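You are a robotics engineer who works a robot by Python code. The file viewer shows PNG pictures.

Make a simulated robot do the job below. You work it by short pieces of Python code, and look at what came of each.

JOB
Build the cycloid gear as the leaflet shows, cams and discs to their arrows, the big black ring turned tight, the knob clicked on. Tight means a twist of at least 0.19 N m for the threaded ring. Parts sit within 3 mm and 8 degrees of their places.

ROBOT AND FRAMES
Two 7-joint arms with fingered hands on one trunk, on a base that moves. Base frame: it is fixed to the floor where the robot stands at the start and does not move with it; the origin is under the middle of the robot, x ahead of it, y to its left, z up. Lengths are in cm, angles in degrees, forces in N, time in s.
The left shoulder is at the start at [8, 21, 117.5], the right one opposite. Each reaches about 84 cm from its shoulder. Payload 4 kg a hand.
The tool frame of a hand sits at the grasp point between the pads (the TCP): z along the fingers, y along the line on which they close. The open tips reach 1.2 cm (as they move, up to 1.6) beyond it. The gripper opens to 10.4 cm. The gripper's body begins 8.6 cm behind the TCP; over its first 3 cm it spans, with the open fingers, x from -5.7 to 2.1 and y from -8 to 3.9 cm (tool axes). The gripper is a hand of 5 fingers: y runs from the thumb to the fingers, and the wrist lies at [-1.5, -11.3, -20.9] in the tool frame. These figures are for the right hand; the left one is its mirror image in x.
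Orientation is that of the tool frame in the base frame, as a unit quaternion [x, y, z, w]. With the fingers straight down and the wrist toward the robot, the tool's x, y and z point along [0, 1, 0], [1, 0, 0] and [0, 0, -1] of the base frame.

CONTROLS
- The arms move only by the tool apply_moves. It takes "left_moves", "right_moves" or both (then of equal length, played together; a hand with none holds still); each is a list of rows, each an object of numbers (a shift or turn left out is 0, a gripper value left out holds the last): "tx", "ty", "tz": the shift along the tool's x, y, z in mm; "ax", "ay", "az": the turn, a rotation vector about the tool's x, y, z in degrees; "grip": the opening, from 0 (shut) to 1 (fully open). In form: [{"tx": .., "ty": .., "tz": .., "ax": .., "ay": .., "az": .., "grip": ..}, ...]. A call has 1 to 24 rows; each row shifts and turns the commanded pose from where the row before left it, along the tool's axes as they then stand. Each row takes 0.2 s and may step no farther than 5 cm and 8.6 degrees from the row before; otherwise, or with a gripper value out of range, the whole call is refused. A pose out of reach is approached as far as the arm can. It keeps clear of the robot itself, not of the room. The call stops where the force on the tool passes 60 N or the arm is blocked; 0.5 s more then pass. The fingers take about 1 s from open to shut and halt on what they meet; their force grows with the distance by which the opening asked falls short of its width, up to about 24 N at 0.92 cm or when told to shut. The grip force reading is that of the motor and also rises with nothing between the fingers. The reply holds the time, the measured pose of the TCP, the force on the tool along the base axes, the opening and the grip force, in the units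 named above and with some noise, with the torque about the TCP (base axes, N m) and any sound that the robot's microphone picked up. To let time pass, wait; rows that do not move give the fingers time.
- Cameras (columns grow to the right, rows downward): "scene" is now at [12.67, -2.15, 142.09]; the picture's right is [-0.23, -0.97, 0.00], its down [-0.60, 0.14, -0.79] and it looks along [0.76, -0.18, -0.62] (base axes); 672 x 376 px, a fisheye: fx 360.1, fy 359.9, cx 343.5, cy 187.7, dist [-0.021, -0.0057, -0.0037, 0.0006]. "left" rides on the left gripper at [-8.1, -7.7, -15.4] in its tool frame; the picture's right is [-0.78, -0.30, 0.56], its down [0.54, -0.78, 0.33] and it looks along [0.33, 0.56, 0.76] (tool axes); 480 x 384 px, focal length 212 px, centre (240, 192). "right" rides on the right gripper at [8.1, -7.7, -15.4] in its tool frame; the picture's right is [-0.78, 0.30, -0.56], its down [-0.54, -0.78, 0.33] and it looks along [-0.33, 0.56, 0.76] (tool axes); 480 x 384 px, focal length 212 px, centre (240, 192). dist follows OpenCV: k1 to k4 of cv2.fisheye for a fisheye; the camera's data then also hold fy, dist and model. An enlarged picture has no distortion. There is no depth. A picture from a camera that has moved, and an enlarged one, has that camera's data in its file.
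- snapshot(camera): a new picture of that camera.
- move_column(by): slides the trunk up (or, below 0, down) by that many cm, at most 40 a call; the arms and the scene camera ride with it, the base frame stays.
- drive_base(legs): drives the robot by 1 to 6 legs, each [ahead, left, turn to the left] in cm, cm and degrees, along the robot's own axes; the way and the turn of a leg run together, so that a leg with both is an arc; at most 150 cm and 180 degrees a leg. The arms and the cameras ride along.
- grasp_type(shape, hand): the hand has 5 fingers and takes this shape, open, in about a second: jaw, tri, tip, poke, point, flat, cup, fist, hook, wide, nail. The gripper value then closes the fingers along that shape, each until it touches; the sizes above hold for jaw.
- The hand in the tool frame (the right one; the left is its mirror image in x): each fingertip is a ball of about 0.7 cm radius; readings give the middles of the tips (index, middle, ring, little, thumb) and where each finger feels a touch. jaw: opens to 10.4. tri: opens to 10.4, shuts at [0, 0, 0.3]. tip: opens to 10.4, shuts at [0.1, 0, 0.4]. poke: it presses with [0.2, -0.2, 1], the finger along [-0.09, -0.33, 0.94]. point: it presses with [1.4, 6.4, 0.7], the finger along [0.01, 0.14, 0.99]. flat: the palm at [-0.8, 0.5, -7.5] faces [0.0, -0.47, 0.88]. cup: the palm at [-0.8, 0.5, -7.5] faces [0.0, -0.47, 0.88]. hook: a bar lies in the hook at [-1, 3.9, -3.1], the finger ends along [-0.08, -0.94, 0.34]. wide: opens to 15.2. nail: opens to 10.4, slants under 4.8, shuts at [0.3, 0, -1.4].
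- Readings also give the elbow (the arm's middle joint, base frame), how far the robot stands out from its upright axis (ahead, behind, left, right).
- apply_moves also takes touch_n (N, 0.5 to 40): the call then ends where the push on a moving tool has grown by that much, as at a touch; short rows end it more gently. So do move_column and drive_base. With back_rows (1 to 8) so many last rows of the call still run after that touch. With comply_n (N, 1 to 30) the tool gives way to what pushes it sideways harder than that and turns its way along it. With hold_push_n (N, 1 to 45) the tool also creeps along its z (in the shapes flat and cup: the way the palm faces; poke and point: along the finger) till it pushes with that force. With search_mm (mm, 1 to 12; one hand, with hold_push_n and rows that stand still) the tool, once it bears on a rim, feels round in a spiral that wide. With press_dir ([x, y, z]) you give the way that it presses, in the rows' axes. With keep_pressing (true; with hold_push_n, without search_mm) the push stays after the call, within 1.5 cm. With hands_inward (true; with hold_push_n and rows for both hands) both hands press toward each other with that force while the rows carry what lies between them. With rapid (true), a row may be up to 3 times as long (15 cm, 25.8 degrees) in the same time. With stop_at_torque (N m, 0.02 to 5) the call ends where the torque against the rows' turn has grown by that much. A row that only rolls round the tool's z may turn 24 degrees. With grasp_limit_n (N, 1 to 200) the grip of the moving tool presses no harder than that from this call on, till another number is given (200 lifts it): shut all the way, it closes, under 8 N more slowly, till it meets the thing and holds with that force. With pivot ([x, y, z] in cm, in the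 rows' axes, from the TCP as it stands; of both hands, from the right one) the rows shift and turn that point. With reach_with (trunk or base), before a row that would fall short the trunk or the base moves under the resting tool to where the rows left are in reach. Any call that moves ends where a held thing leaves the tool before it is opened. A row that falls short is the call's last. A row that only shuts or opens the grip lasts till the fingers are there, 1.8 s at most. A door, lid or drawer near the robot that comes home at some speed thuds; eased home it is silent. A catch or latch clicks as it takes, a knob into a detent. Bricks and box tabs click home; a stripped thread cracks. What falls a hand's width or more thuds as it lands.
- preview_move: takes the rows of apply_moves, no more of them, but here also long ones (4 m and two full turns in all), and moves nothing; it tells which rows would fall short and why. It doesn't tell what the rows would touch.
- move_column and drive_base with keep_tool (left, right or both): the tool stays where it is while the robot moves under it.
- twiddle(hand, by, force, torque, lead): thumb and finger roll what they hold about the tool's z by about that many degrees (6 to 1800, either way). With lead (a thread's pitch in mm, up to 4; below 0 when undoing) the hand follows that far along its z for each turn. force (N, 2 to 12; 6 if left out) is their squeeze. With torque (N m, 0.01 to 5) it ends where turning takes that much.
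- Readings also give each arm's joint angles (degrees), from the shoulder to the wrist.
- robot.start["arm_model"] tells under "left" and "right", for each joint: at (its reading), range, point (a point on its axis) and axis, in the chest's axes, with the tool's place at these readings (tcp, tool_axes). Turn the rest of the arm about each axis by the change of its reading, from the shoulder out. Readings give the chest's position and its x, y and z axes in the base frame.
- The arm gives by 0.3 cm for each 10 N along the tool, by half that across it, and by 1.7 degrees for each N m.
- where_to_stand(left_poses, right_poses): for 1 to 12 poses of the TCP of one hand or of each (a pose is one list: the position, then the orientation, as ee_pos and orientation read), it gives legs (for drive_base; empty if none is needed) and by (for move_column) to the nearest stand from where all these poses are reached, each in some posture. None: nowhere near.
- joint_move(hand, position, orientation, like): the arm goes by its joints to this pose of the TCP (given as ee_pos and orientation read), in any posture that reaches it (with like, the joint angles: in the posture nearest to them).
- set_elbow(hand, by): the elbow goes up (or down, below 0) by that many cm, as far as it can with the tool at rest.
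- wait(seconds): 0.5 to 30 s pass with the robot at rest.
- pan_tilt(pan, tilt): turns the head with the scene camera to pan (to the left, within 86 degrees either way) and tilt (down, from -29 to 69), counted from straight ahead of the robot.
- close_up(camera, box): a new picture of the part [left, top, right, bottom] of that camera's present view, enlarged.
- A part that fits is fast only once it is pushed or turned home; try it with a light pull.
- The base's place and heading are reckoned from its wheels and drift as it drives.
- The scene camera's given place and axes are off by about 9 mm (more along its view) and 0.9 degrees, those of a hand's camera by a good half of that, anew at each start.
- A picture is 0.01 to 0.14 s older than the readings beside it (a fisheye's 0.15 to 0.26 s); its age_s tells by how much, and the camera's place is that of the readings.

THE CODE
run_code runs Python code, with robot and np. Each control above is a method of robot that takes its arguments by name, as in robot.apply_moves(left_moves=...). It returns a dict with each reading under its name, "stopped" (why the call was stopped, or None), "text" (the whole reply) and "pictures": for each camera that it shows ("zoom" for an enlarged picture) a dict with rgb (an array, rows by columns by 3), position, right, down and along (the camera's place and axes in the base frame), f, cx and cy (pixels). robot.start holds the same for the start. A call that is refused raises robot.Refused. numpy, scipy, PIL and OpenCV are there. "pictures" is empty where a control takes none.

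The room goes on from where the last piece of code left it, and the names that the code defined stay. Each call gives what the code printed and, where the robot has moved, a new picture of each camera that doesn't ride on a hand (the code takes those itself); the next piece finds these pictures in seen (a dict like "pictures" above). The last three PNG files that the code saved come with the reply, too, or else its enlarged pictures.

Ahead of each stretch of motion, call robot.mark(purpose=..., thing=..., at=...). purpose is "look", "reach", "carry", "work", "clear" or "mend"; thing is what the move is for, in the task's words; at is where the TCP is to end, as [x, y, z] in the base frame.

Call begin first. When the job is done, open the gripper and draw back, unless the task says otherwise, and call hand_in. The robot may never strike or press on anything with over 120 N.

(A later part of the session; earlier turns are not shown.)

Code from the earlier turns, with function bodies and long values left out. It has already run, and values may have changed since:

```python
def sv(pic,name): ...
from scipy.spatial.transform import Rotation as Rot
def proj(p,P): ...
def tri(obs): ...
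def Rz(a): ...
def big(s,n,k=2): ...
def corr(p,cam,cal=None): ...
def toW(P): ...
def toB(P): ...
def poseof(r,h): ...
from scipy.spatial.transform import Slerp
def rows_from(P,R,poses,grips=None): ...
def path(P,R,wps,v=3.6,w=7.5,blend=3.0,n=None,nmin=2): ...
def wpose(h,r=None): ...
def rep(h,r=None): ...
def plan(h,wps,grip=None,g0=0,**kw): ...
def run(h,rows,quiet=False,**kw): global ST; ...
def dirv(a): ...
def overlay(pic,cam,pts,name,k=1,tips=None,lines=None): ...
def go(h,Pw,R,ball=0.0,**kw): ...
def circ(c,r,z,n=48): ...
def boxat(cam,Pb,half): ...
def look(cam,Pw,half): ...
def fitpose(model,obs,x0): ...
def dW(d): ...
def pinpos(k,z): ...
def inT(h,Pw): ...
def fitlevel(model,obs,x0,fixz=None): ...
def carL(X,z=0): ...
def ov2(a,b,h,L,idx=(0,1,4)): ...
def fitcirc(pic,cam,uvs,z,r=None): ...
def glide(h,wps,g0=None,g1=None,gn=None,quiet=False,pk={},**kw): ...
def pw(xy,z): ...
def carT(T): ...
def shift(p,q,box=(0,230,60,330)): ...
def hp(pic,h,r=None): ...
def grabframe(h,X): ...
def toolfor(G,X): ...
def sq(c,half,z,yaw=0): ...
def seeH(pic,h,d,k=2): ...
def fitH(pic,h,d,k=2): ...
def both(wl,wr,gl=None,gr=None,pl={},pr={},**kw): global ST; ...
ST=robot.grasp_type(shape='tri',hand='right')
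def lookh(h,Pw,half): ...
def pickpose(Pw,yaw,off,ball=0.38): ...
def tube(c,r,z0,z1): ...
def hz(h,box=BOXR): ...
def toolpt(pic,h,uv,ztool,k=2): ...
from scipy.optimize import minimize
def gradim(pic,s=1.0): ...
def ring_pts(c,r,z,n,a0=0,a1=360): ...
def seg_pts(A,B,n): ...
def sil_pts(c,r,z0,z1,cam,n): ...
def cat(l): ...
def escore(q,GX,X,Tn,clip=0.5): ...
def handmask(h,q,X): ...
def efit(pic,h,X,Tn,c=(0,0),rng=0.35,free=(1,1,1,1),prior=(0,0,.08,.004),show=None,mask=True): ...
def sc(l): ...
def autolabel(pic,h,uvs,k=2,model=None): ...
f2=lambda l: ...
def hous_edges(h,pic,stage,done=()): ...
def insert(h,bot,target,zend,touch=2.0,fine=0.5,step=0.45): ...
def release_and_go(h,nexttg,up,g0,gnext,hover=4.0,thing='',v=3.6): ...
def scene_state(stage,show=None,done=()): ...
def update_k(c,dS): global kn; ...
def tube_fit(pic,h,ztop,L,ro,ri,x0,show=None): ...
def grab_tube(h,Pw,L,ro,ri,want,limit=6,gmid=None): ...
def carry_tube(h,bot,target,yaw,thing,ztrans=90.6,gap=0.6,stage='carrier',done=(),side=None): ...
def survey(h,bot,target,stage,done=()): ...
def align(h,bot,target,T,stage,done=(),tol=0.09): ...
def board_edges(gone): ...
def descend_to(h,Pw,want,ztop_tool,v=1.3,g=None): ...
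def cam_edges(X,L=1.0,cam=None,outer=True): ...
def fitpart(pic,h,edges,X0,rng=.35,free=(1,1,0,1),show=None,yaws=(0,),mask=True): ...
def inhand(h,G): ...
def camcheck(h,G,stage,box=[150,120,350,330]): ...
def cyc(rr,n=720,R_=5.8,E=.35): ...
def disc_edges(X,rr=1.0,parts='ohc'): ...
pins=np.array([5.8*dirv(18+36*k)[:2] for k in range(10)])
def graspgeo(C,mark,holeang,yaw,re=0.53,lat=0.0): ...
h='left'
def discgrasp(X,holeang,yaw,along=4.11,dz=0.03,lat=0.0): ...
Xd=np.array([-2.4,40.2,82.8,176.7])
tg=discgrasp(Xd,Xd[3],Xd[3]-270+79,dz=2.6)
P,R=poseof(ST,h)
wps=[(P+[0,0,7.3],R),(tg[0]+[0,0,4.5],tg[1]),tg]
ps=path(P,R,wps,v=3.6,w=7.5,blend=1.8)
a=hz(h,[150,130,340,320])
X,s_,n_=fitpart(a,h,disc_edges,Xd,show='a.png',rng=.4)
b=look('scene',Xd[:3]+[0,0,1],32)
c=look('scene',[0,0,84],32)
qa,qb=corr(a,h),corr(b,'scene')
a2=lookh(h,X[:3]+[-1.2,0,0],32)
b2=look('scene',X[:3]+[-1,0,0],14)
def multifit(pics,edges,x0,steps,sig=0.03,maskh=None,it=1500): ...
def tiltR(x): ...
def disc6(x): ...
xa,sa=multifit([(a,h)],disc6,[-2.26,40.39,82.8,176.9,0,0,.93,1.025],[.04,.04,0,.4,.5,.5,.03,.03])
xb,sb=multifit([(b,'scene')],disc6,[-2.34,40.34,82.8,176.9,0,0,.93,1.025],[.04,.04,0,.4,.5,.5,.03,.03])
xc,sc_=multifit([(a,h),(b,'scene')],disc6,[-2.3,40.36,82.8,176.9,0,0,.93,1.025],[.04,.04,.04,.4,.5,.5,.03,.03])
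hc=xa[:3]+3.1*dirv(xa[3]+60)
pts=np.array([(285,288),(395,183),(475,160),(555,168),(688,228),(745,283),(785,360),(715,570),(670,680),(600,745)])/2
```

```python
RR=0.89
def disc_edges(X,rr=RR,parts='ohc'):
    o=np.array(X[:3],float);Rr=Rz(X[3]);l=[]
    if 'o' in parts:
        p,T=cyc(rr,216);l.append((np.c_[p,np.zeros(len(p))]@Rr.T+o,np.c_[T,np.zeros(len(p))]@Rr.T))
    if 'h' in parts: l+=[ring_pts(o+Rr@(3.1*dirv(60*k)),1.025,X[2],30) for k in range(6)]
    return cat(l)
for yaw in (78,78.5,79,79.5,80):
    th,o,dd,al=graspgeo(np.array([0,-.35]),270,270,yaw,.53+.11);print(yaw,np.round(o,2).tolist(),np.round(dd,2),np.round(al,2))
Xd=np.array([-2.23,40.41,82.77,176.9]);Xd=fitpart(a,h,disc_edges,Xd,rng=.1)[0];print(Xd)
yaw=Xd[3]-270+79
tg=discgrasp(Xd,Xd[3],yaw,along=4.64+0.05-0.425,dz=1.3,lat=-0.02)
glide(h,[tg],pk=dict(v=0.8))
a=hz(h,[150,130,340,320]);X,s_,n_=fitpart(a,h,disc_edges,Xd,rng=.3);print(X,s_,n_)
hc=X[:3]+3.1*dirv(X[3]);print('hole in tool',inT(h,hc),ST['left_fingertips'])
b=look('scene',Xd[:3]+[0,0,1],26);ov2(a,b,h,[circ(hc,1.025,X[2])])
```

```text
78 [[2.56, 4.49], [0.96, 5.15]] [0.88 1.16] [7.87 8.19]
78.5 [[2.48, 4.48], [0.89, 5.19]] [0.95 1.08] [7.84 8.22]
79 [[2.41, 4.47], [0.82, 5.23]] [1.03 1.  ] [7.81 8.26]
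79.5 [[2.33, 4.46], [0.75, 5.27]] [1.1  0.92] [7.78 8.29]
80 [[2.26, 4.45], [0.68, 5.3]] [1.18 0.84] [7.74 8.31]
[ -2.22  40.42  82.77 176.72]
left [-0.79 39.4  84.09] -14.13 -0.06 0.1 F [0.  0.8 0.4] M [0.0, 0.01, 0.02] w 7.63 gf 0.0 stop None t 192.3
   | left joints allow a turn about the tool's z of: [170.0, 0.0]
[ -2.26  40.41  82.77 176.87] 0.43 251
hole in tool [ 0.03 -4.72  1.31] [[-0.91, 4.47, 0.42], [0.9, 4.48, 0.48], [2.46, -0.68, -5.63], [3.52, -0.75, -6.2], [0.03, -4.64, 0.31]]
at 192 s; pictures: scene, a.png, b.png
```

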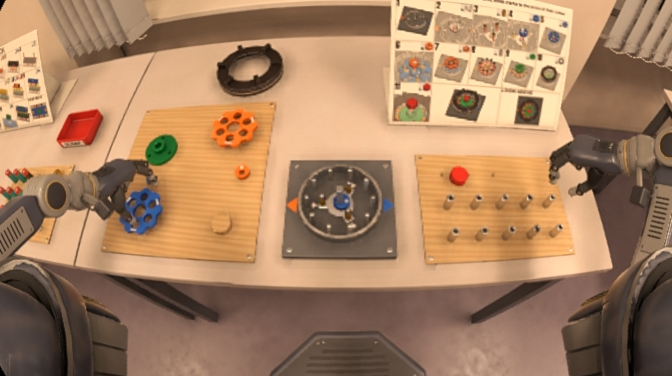

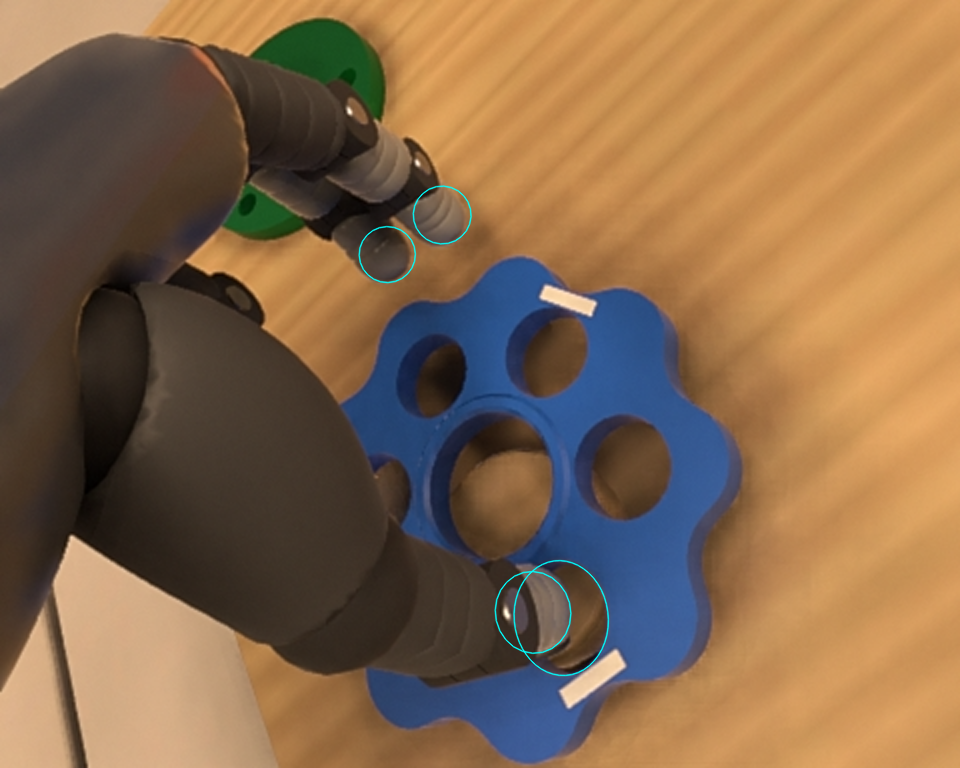

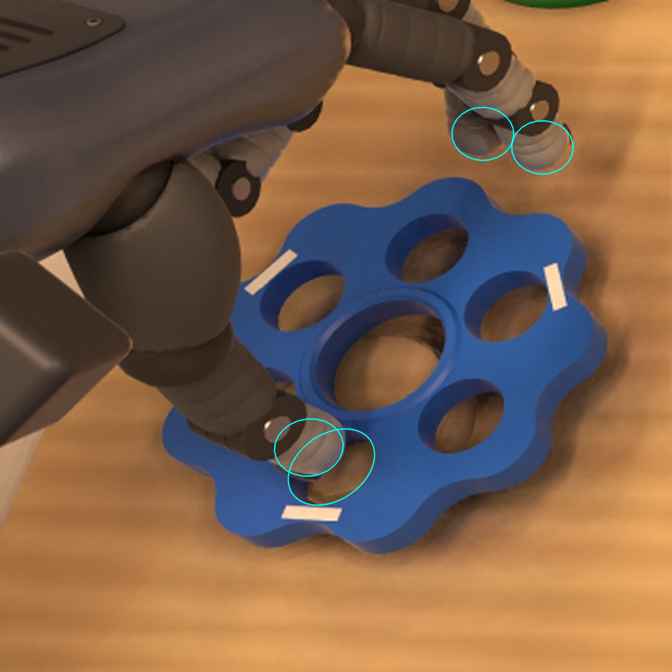

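```python
P,R=poseof(ST,h)
run(h,rows_from(P,R,[(P+[0,0,-d],R) for d in(0.35,0.7,0.95,1.1,1.2,1.3,1.4)]),touch_n=1.5)
a=hz(h,[150,130,340,320]);X,s_,n_=fitpart(a,h,disc_edges,Xd,rng=.2);print(X,s_,n_)
hc=X[:3]+3.1*dirv(X[3]);print('hole in tool',inT(h,hc),ST['left_fingertips'])
b=look('scene',Xd[:3]+[0,0,1],26);ov2(a,b,h,[circ(hc,1.025,X[2])])
```

```text
left [-0.86 39.51 82.84] -14.04 -0.16 0.04 F [ 0.6 -0.7  1.4] M [0.06, 0.06, 0.04] w 7.63 gf 0.1 stop stopped in row 6 (left hand): the force on the tool changed by as much as was asked; the commanded pose now lies on the row's line, as far along as the tool got t 194.0
   | left_touch: [-, -, -, -, [0.33, -5.03, 1.12]]
   | left joints allow a turn about the tool's z of: [0.0, 0.0]
   | stopped in row 6 (left hand): the force on the tool changed by as much as was asked; the commanded pose now lies on the row's line, as far along as the tool got
[ -2.3   40.43  82.77 176.79] 0.403 217
hole in tool [-0.04 -4.67  0.07] [[-0.91, 4.47, 0.42], [0.9, 4.48, 0.48], [2.46, -0.68, -5.63], [3.52, -0.75, -6.2], [0.03, -4.64, 0.31]]
at 194 s; pictures: scene, a.png, b.png
```

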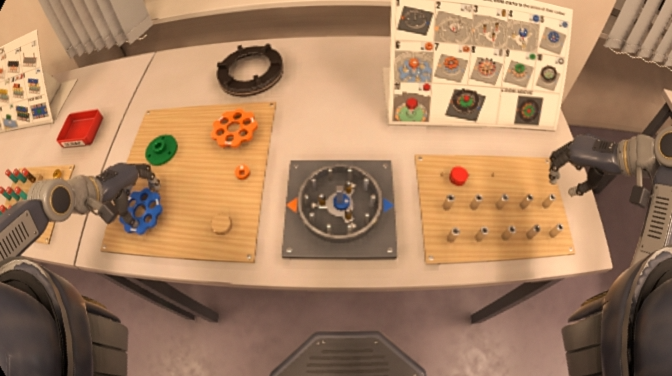

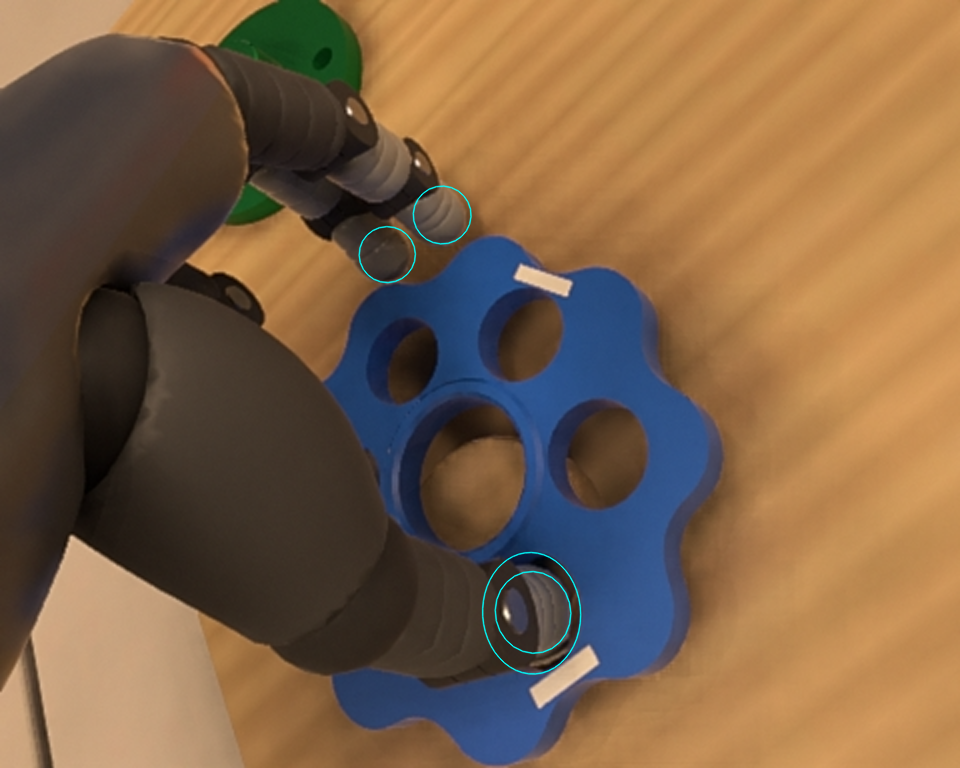

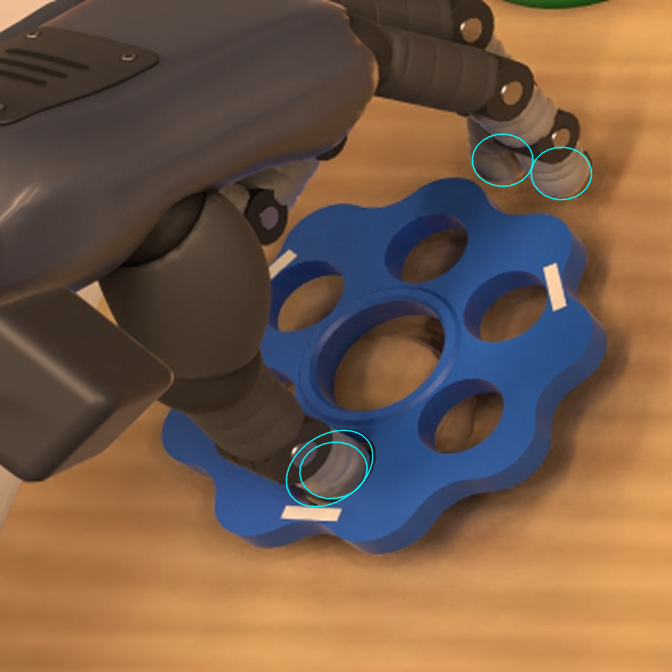

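```python
run(h,[dict(tz=-0.3,grip=0.69),dict(grip=0.52)],grasp_limit_n=7.5)
print(ST['left_fingertips'])
a=hz(h,[150,130,340,320]);X,s_,n_=fitpart(a,h,disc_edges,Xd,rng=.35);print(X,s_,n_)
hc=X[:3]+3.1*dirv(X[3]);print('hole in tool',inT(h,hc))
b=look('scene',Xd[:3]+[0,0,1],26);ov2(a,b,h,[circ(hc,1.025,X[2])])
xa,sa=multifit([(a,h)],disc6,[*X,0,0,.89,1.025],[.04,.04,.04,.4,.5,.5,0,0]);print(xa,sa)
```

```text
left [-0.79 39.52 82.89] -14.04 -0.16 0.04 F [ 0.1 -0.3  1.2] M [0.04, 0.08, -0.03] w 6.7 gf 7.3 stop None t 195.1
   | left_touch: [[-1.18, 3.19, 0.42], [0.84, 3.64, 0.43], -, -, [-0.01, -3.62, 0.52]]
   | left joints allow a turn about the tool's z of: [0.0, 0.0]
[[-0.93, 3.83, 0.42], [0.87, 4.01, 0.36], [2.5, -0.65, -6.18], [3.65, -0.73, -6.89], [0.0, -4.1, 0.33]]
[ -2.12  40.4   82.77 177.15] 0.39 219
hole in tool [-0.07 -4.55  0.12]
[ -2.09  40.42  82.66 177.43  -0.07   0.79   0.89   1.02] 0.414
at 195 s; pictures: scene, a.png, b.png
```

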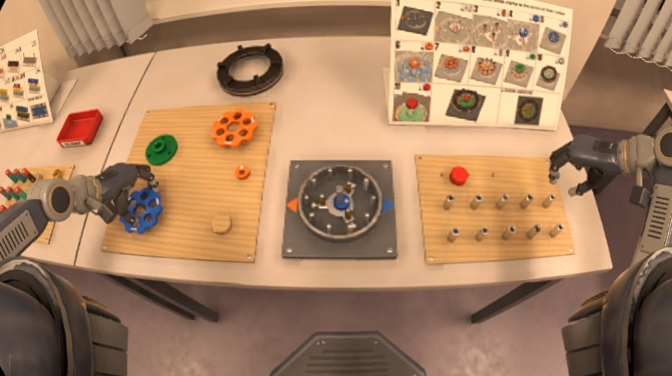

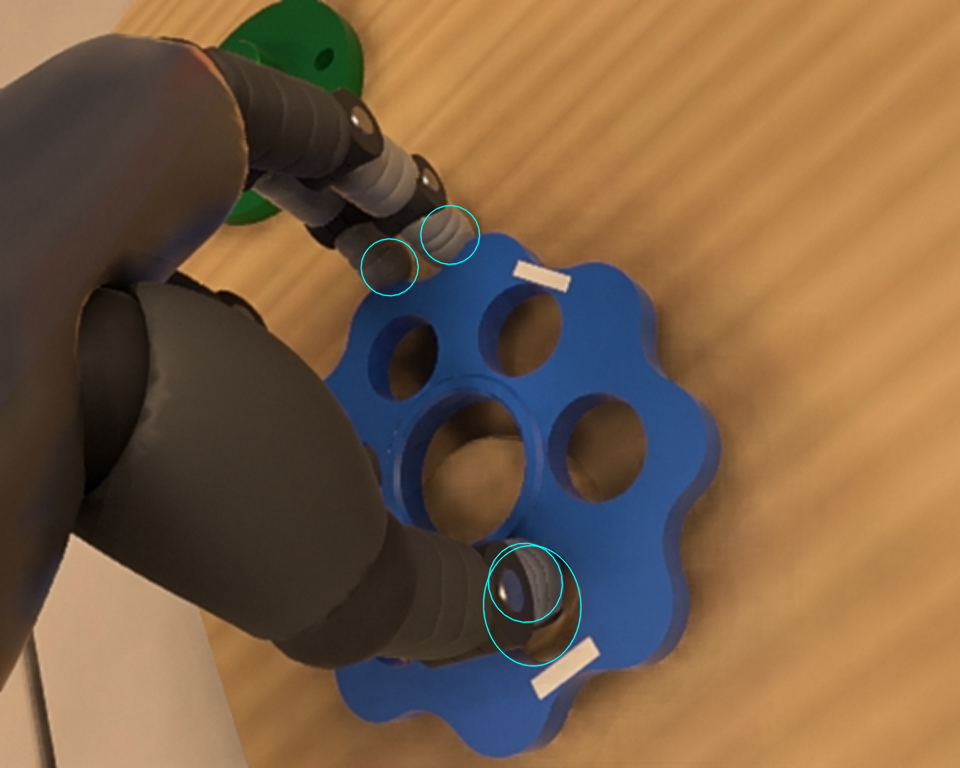

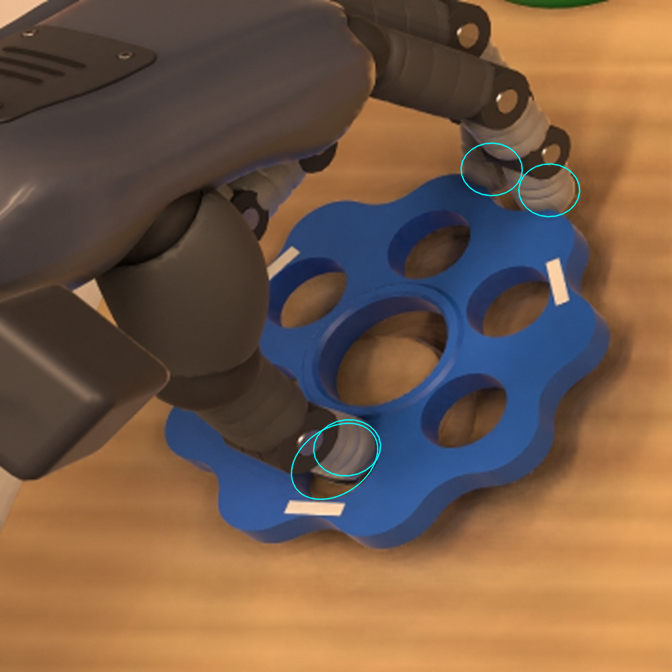

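```python
print(ST['left_joint angles'],[j['range'] for j in robot.start['arm_model']['left']['joints']] if 'joints' in robot.start['arm_model']['left'] else robot.start['arm_model']['left'].keys())
Gd=grabframe(h,xa[:4]);Pt,Rt=toolfor(Gd,[0,-.35,82.95,270])
robot.mark(purpose='carry',thing='blue disc',at=list(Pt+[0,0,0.6]))
P,R=poseof(ST,h)
glide(h,[(P+[0,0,1.5],R)],pk=dict(v=0.8))
print(ST['left_fingertips'])
def disccheck(h,G,box=[150,130,340,320],show='a.png',tilt=(0,0)):
    a=hz(h,box);X0=inhand(h,G)
    X,s_,n_=fitpart(a,h,disc_edges,X0,rng=.15)
    xa,sa=multifit([(a,h)],disc6,[*X,*tilt,.89,1.025],[.04,.04,.04,.4,.6,.6,0,0]);print('disc',X0,xa[:6],sa)
    if show: efit(a,h,*disc6(xa),rng=0,free=(0,0,0,0),show=show)
    return xa,a
xa,a=disccheck(h,Gd)
b=look('scene',xa[:3]+[0,0,1],26);sv(b,'b.png')
print(multifit([(b,'scene')],disc6,xa,[.04,.04,0,.4,.6,.6,0,0]))
```

```text
[93.5, 91.2, -121.7, 101.3, 95.0, -22.1, -15.0] dict_keys(['at', 'range', 'point', 'axis', 'slides', 'tcp', 'tool_axes'])
left [-0.79 39.39 84.35] -14.04 -0.12 0.2 F [-1.1  0.5 -0.5] M [-0.02, -0.01, -0.03] w 6.7 gf 7.6 stop None t 196.3
   | left_touch: [[-1.1, 3.26, 0.43], [0.91, 3.74, 0.36], -, -, [0.07, -3.47, 0.38]]
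   | left joints allow a turn about the tool's z of: [170.0, 0.0]
[[-0.93, 3.83, 0.42], [0.85, 4.23, 0.33], [2.53, -0.43, -6.41], [3.69, -0.63, -6.98], [0.04, -3.99, 0.3]]
disc [ -2.09  40.29  84.12 177.43] [ -2.07  40.29  84.11 177.34  -0.47   0.57] 0.408
(array([ -2.16,  40.27,  84.11, 177.3 ,  -0.33,   0.6 ,   0.89,   1.02]), np.float64(0.309))
at 196 s; pictures: scene, a.png, b.png
```

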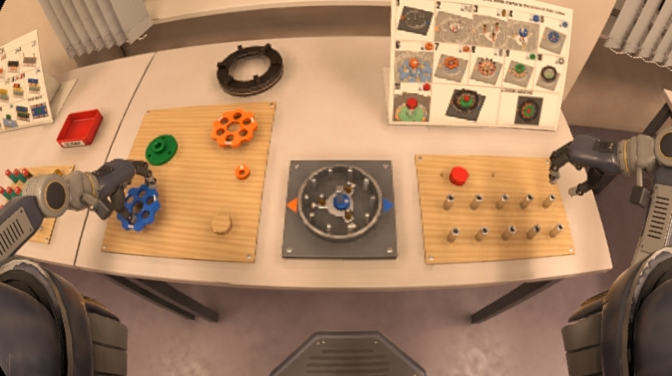

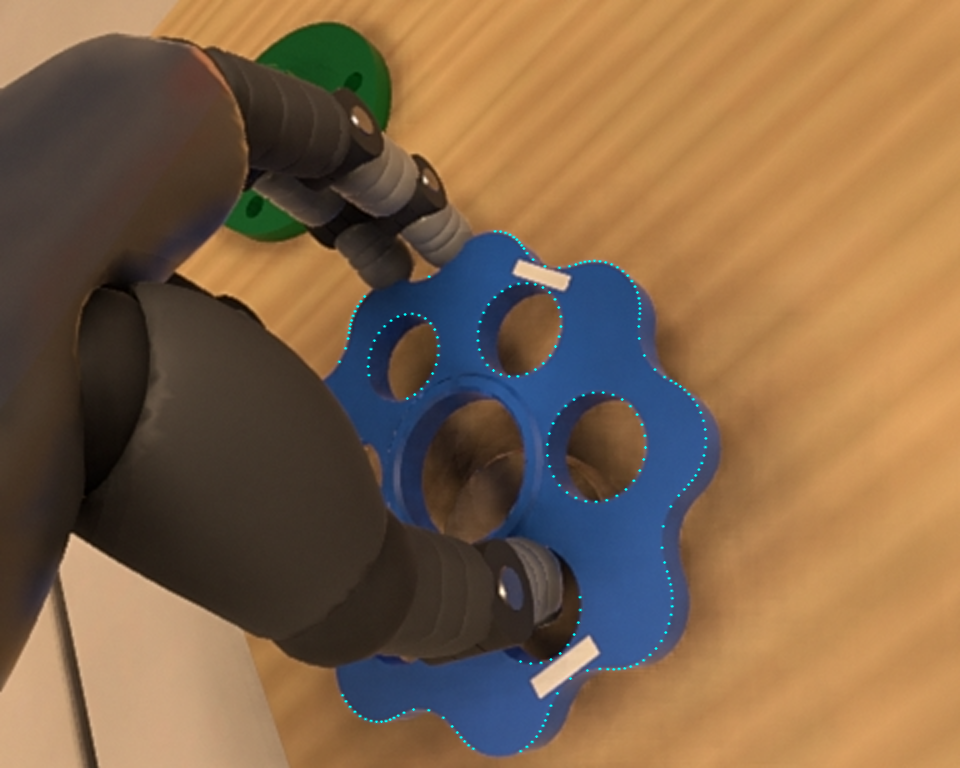

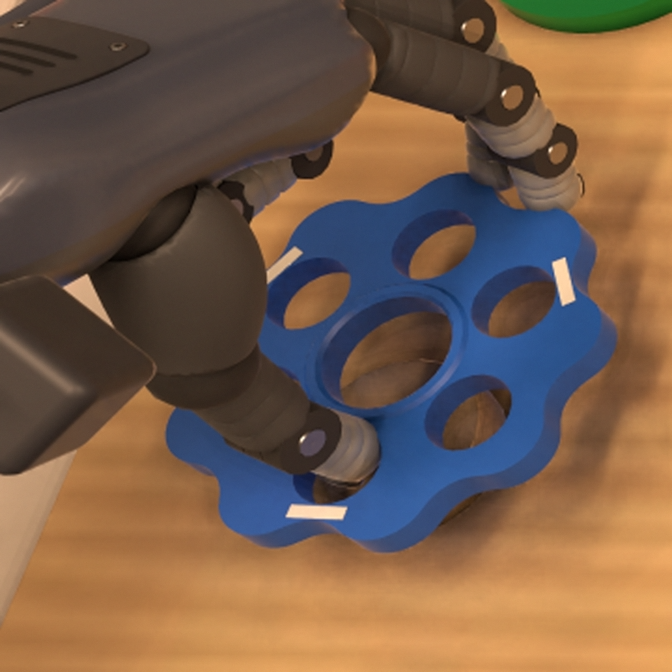

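```python
Gd=grabframe(h,xa[:4])
tg=toolfor(Gd,[0,-.35,89.0,270.]);P,R=poseof(ST,h)
sl=Slerp([0,1],Rot.from_matrix([R,tg[1]]))
wps=[(np.r_[P[:2],89.3]+0.2*np.r_[tg[0][:2]-P[:2],0],sl(.12).as_matrix()),(np.r_[tg[0][:2],90.4]+0.12*np.r_[P[:2]-tg[0][:2],0],sl(.93).as_matrix()),tg]
rows=plan(h,wps,v=2.8,w=6.0,blend=3.0);print(len(rows));pv=robot.preview_move(left_moves=rows+[dict(tz=30),dict(tz=30)])['text'];print(pv)
if len(rows)<=22 and pv.startswith('every'):
    run(h,rows);print(ST['left_joint angles'])
    xa,a=disccheck(h,Gd)
    p=hz(h,[130,100,370,340]);x,s_,n_=efit(p,h,*hous_edges(h,p,'blue'),show='b.png');print('dH',x,s_,n_)
    c=look('scene',[0,0,87],32);sv(c,'c.png')
```

```text
20
every row is in reach
left fingertips at the last pose, as now bent (base frame): [[86.1, -0.8, 82.8], [84.7, 0.4, 82.8], [81.2, -3.0, 89.7], [80.0, -2.7, 90.2], [81.8, -7.4, 82.8]]
left [ 0.74  0.87 89.09] 77.97 -0.14 0.39 F [ 0.2  0.8 -0.4] M [0.02, -0.01, 0.02] w 6.7 gf 7.4 stop None t 200.9
   | left_touch: [[-1.13, 3.23, 0.46], [0.83, 3.7, 0.42], -, -, [0.1, -3.49, 0.33]]
   | left joints allow a turn about the tool's z of: [120.0, -10.0]
[-5.7, 89.1, -105.3, 83.3, 81.4, -111.0, 165.2]
disc [ -0.12  -0.44  88.85 -90.66] [ -0.09  -0.46  88.85 -90.69  -0.64  -0.98] 0.357
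dH [-0.05 -0.09  0.01 -0.33] 0.353 402
at 201 s; pictures: scene, a.png, b.png, c.png
```

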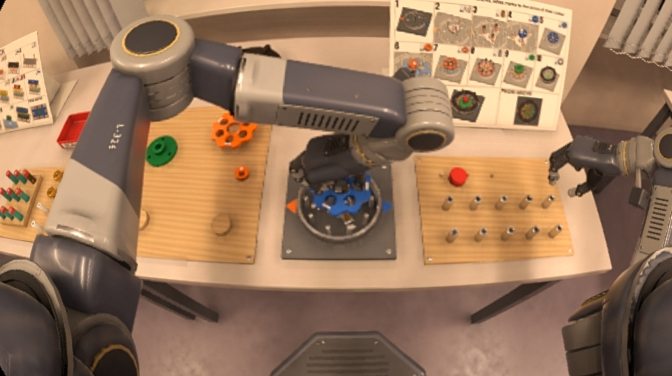

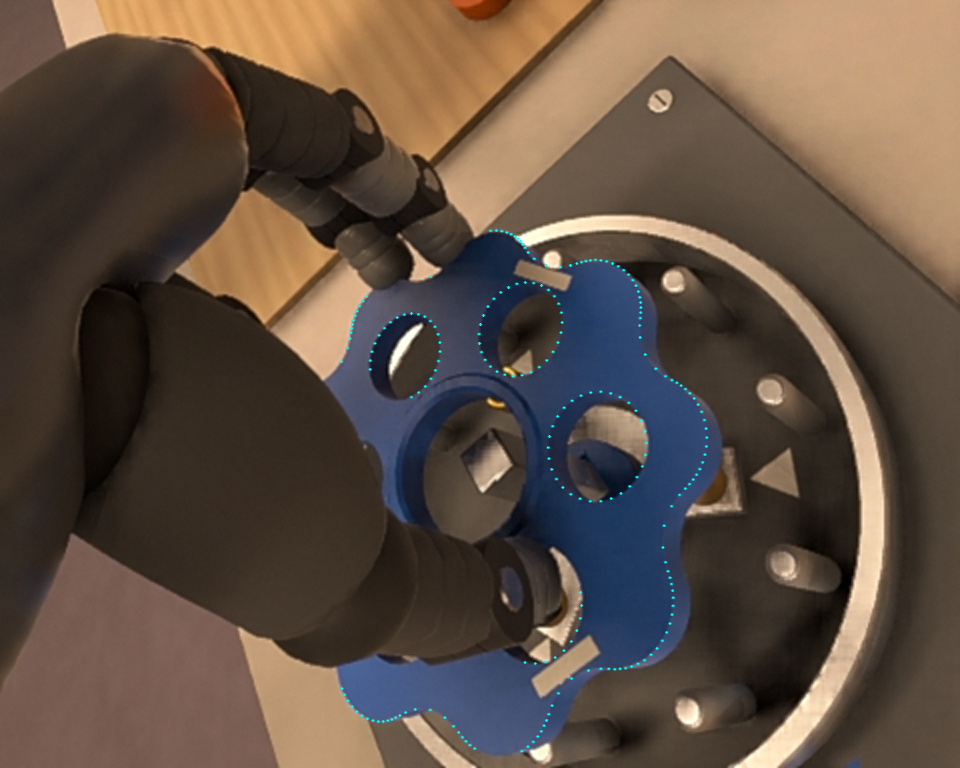

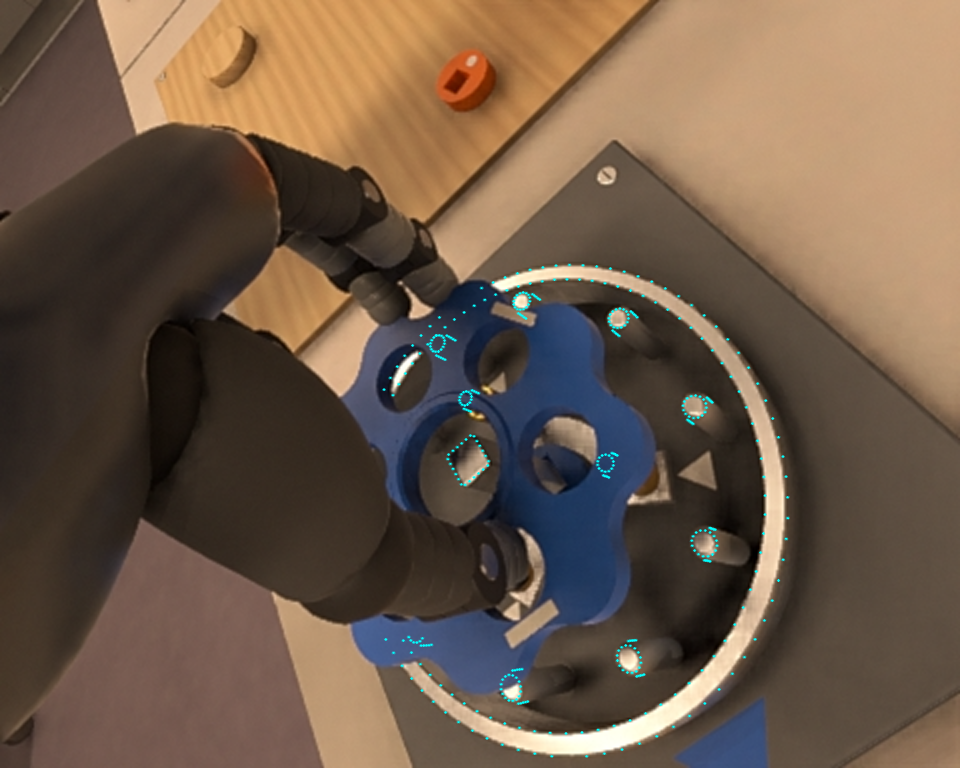

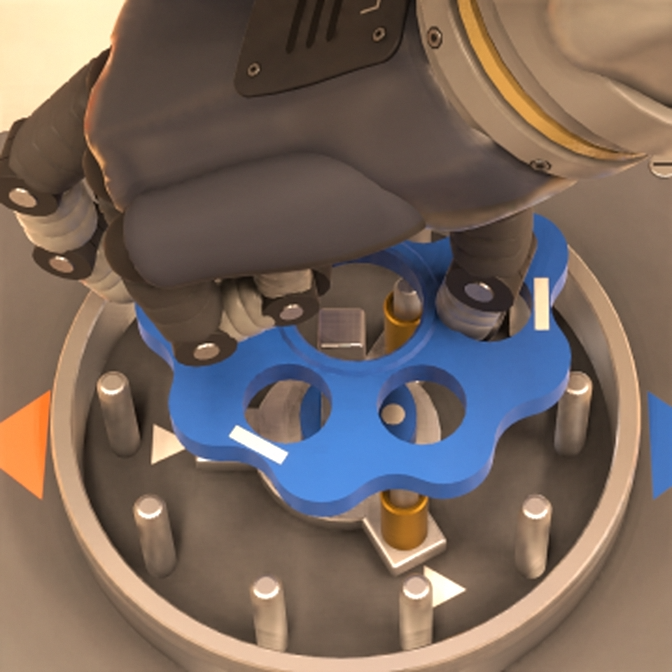

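```python
Gd=grabframe(h,xa[:4])
tg=toolfor(Gd,[x[0]-0.02,x[1]-.35,85.85,270+x[3]])
glide(h,[tg],pk=dict(v=0.8),touch_n=2.5)
xa,a=disccheck(h,Gd)
p=hz(h,[130,100,370,340]);x,s_,n_=efit(p,h,*hous_edges(h,p,'blue'),show='b.png');print('dH',x,s_,n_)
P,R=poseof(ST,h)
for i in(0,1,4):
    B=toW(P+R@np.array(ST['left_fingertips'][i]))-np.r_[x[:2],0];print(i,B,np.sort(np.linalg.norm(pins-B[:2],axis=1))[:2])
a=hz(h,[185,150,275,230]);big(a,'a.png')
c=look('scene',[0,0,85],32);sv(c,'c.png')
```

```text
left [ 0.76  1.06 86.02] 78.55 0.05 0.7 F [ 0.3 -0.4 -1. ] M [0.02, -0.01, -0.01] w 6.5 gf 7.4 stop None t 202.7
   | left_touch: [[-1.14, 3.27, 0.42], [0.87, 3.66, 0.48], -, -, [0.21, -3.48, 0.25]]
   | left joints allow a turn about the tool's z of: [130.0, -10.0]
disc [ -0.05  -0.27  85.77 -90.1 ] [ -0.09  -0.25  85.83 -90.57  -0.62  -0.32] 0.386
dH [-0.05  0.07  0.02 -0.05] 0.431 323
0 [ 2.48  4.57 85.65] [0.94 2.77]
1 [ 0.81  5.31 85.74] [0.95 2.67]
4 [-0.08 -2.89 85.72] [2.91 3.78]
at 203 s; pictures: scene, b.png, a.png, c.png
```

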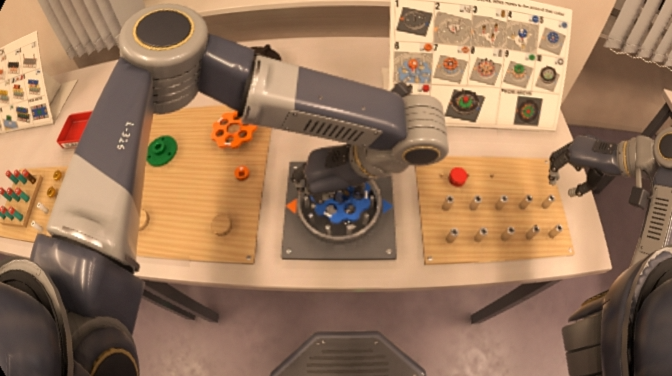

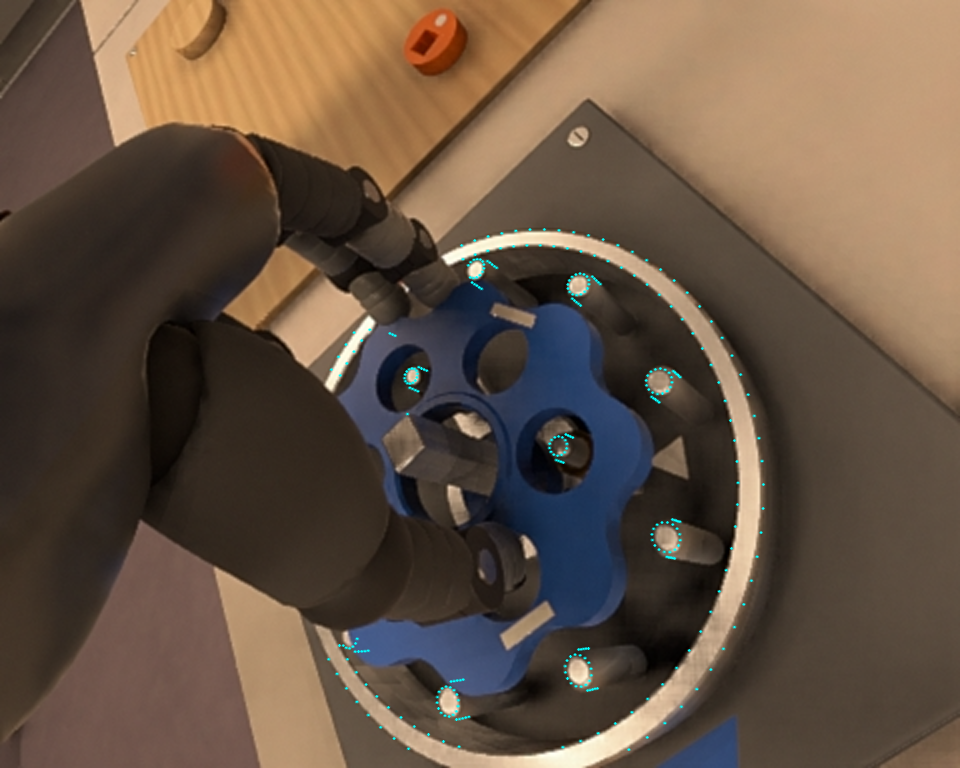

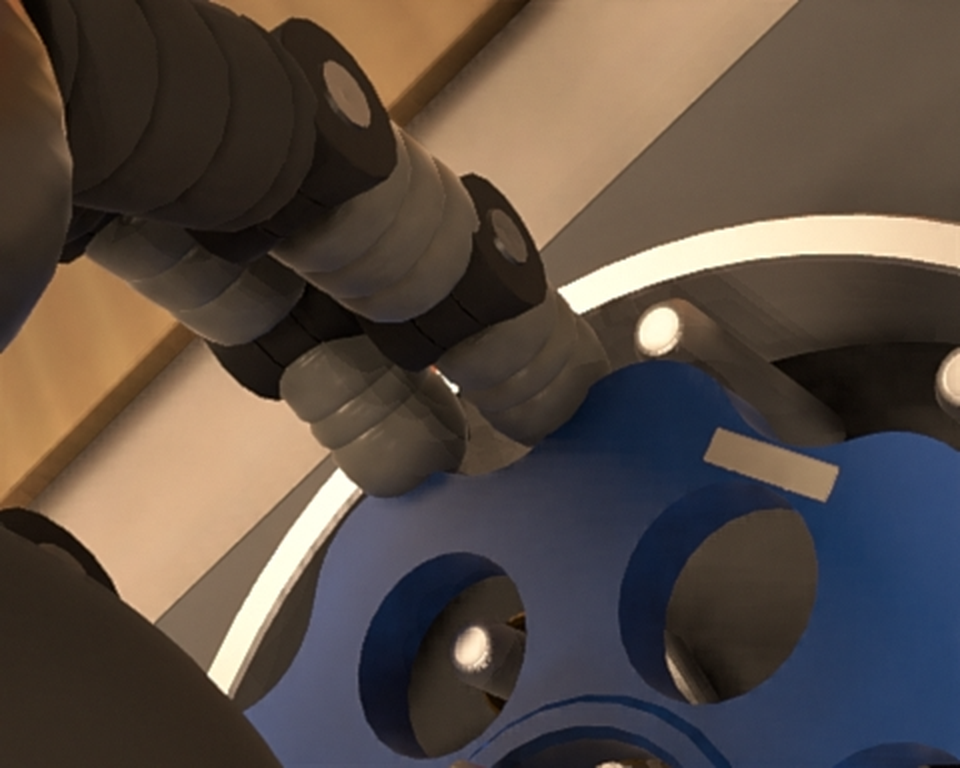

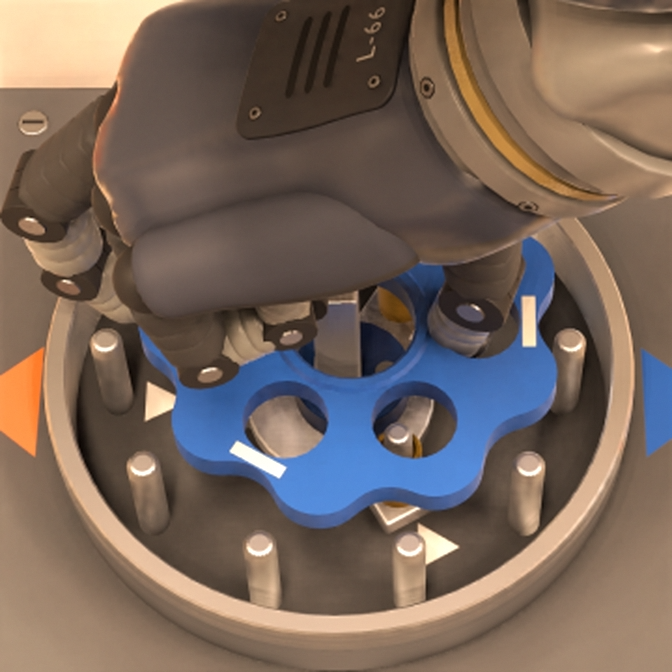

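```python
Gd=grabframe(h,xa[:4]);P,R=poseof(ST,h)
d=dW([0.01,-0.05,0])
run(h,rows_from(P,R,[(P+d+[0,0,-z],R) for z in(0.25,0.5,0.7,0.9,1.1,1.3,1.5,1.7)]),touch_n=3.5)
xa,a=disccheck(h,Gd)
p=hz(h,[130,100,370,340]);x,s_,n_=efit(p,h,*hous_edges(h,p,'blue'));print('dH',x,s_,n_)
print(ST['left_fingertips'])
a=hz(h,[185,150,275,230]);big(a,'b.png')
c=look('scene',[0,0,85],32);sv(c,'c.png')
```

```text
left [ 0.84  0.87 84.89] 78.44 0.02 0.58 F [ 0.8 -0.7 -0.2] M [-0.02, -0.01, -0.02] w 6.43 gf 7.4 stop stopped in row 7 (left hand): the force on the tool changed by as much as was asked; the commanded pose now lies on the row's line, as far along as the tool got t 204.7
   | left_touch: [[-1.17, 3.57, 0.45], [0.98, 3.93, 0.39], -, -, [0.06, -3.5, 0.29]]
   | left joints allow a turn about the tool's z of: [360.0, -10.0]
   | stopped in row 7 (left hand): the force on the tool changed by as much as was asked; the commanded pose now lies on the row's line, as far along as the tool got
disc [ -0.01  -0.45  84.7  -90.69] [  0.03  -0.49  84.69 -90.43  -0.67  -0.23] 0.436
dH [-0.01 -0.   -0.01  0.  ] 0.456 301
[[-0.91, 3.7, 0.36], [0.84, 4.11, 0.34], [2.53, -0.43, -6.41], [3.69, -0.63, -6.98], [-0.09, -4.02, 0.31]]
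at 205 s; pictures: scene, a.png, b.png, c.png
```

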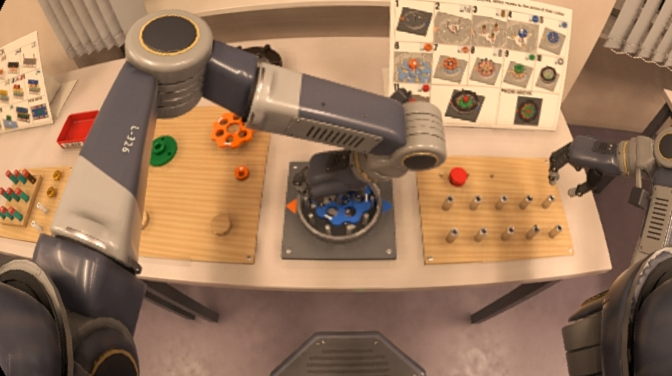

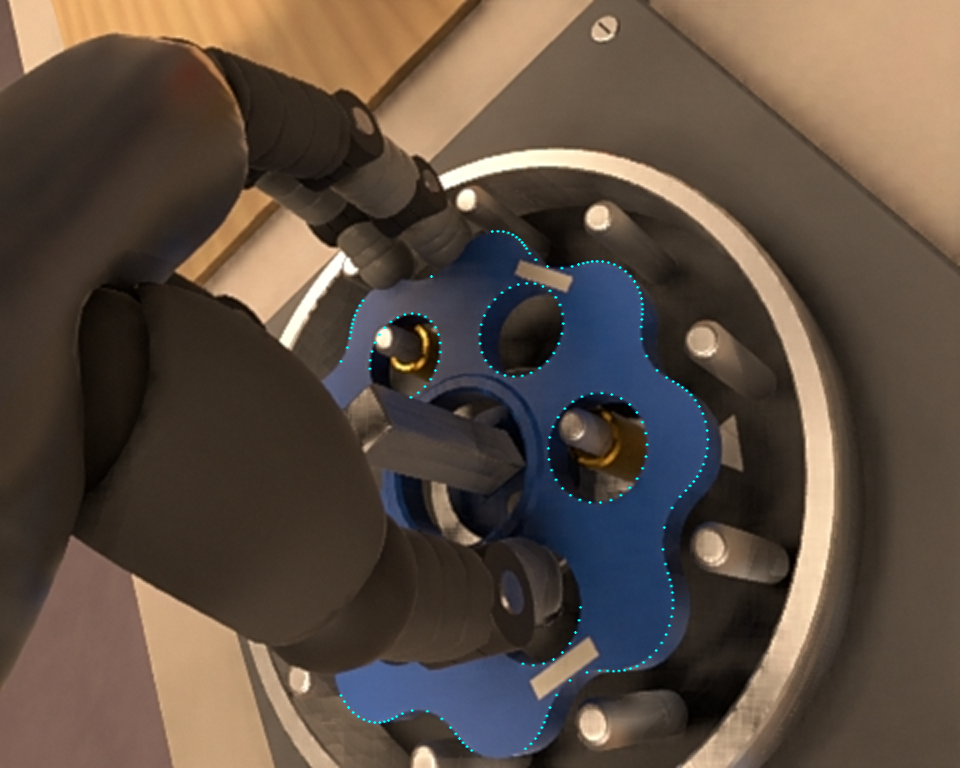

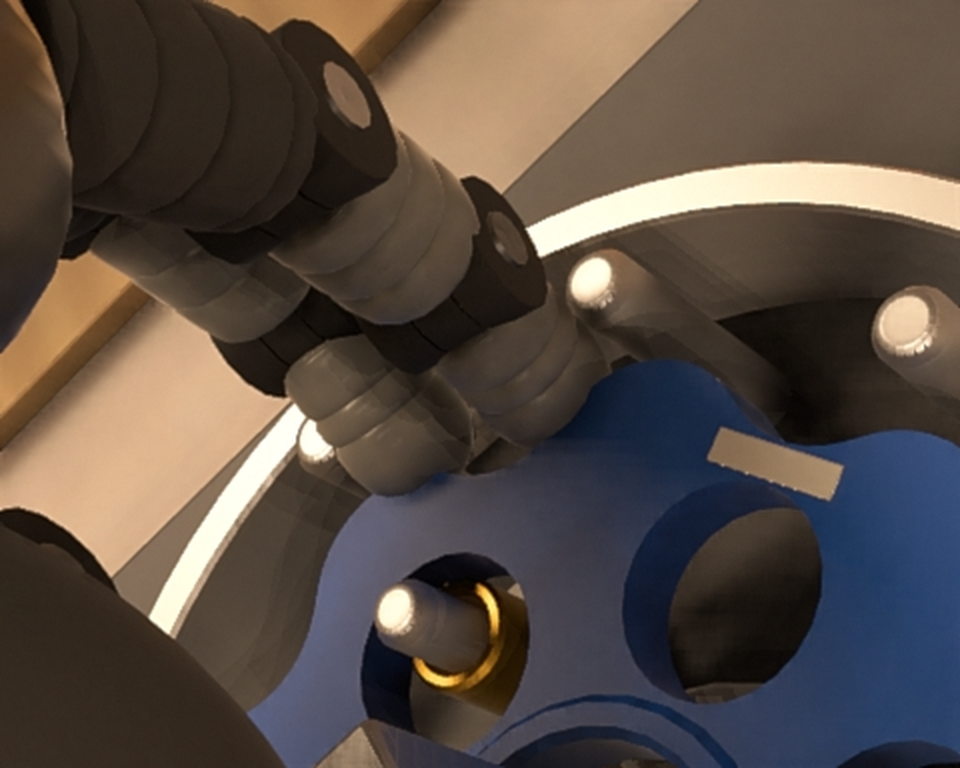

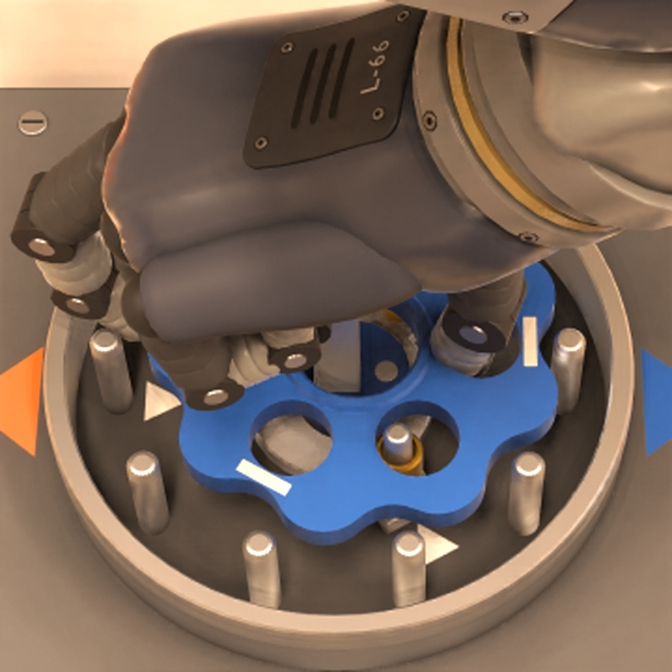

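```python
Gd=grabframe(h,xa[:4]);P,R=poseof(ST,h)
d=dW([-0.04,0.10,0])
run(h,rows_from(P,R,[(P+d+[0,0,-z],R) for z in(0.15,0.35,0.55,0.75,0.95,1.15)]),touch_n=7)
xa,a=disccheck(h,Gd)
p=hz(h,[130,100,370,340]);x,s_,n_=efit(p,h,*hous_edges(h,p,'blue'));print('dH',x,s_,n_)
print(ST['left_fingertips'])
a=hz(h,[185,150,295,270]);big(a,'b.png')
c=look('scene',[0,0,85],32);sv(c,'c.png')
```

```text
left [ 0.75  1.17 83.94] 78.69 -0.18 0.75 F [ 2.7 -1.   1.4] M [0.1, 0.01, -0.12] w 6.44 gf 7.1 stop None t 206.1
   | left_touch: [[-1.17, 3.58, 0.01], [0.99, 3.97, 0.22], -, -, [0.06, -3.5, 0.32]]
   | left joints allow a turn about the tool's z of: [360.0, -10.0]
disc [ -0.05  -0.19  83.73 -90.18] [ -0.04  -0.18  83.74 -90.02  -0.47  -0.07] 0.441
dH [-0.07  0.12  0.02 -0.19] 0.442 296
[[-0.85, 3.79, 0.38], [0.84, 4.11, 0.34], [2.53, -0.43, -6.41], [3.69, -0.63, -6.98], [-0.09, -4.02, 0.31]]
at 206 s; pictures: scene, a.png, b.png, c.png
```

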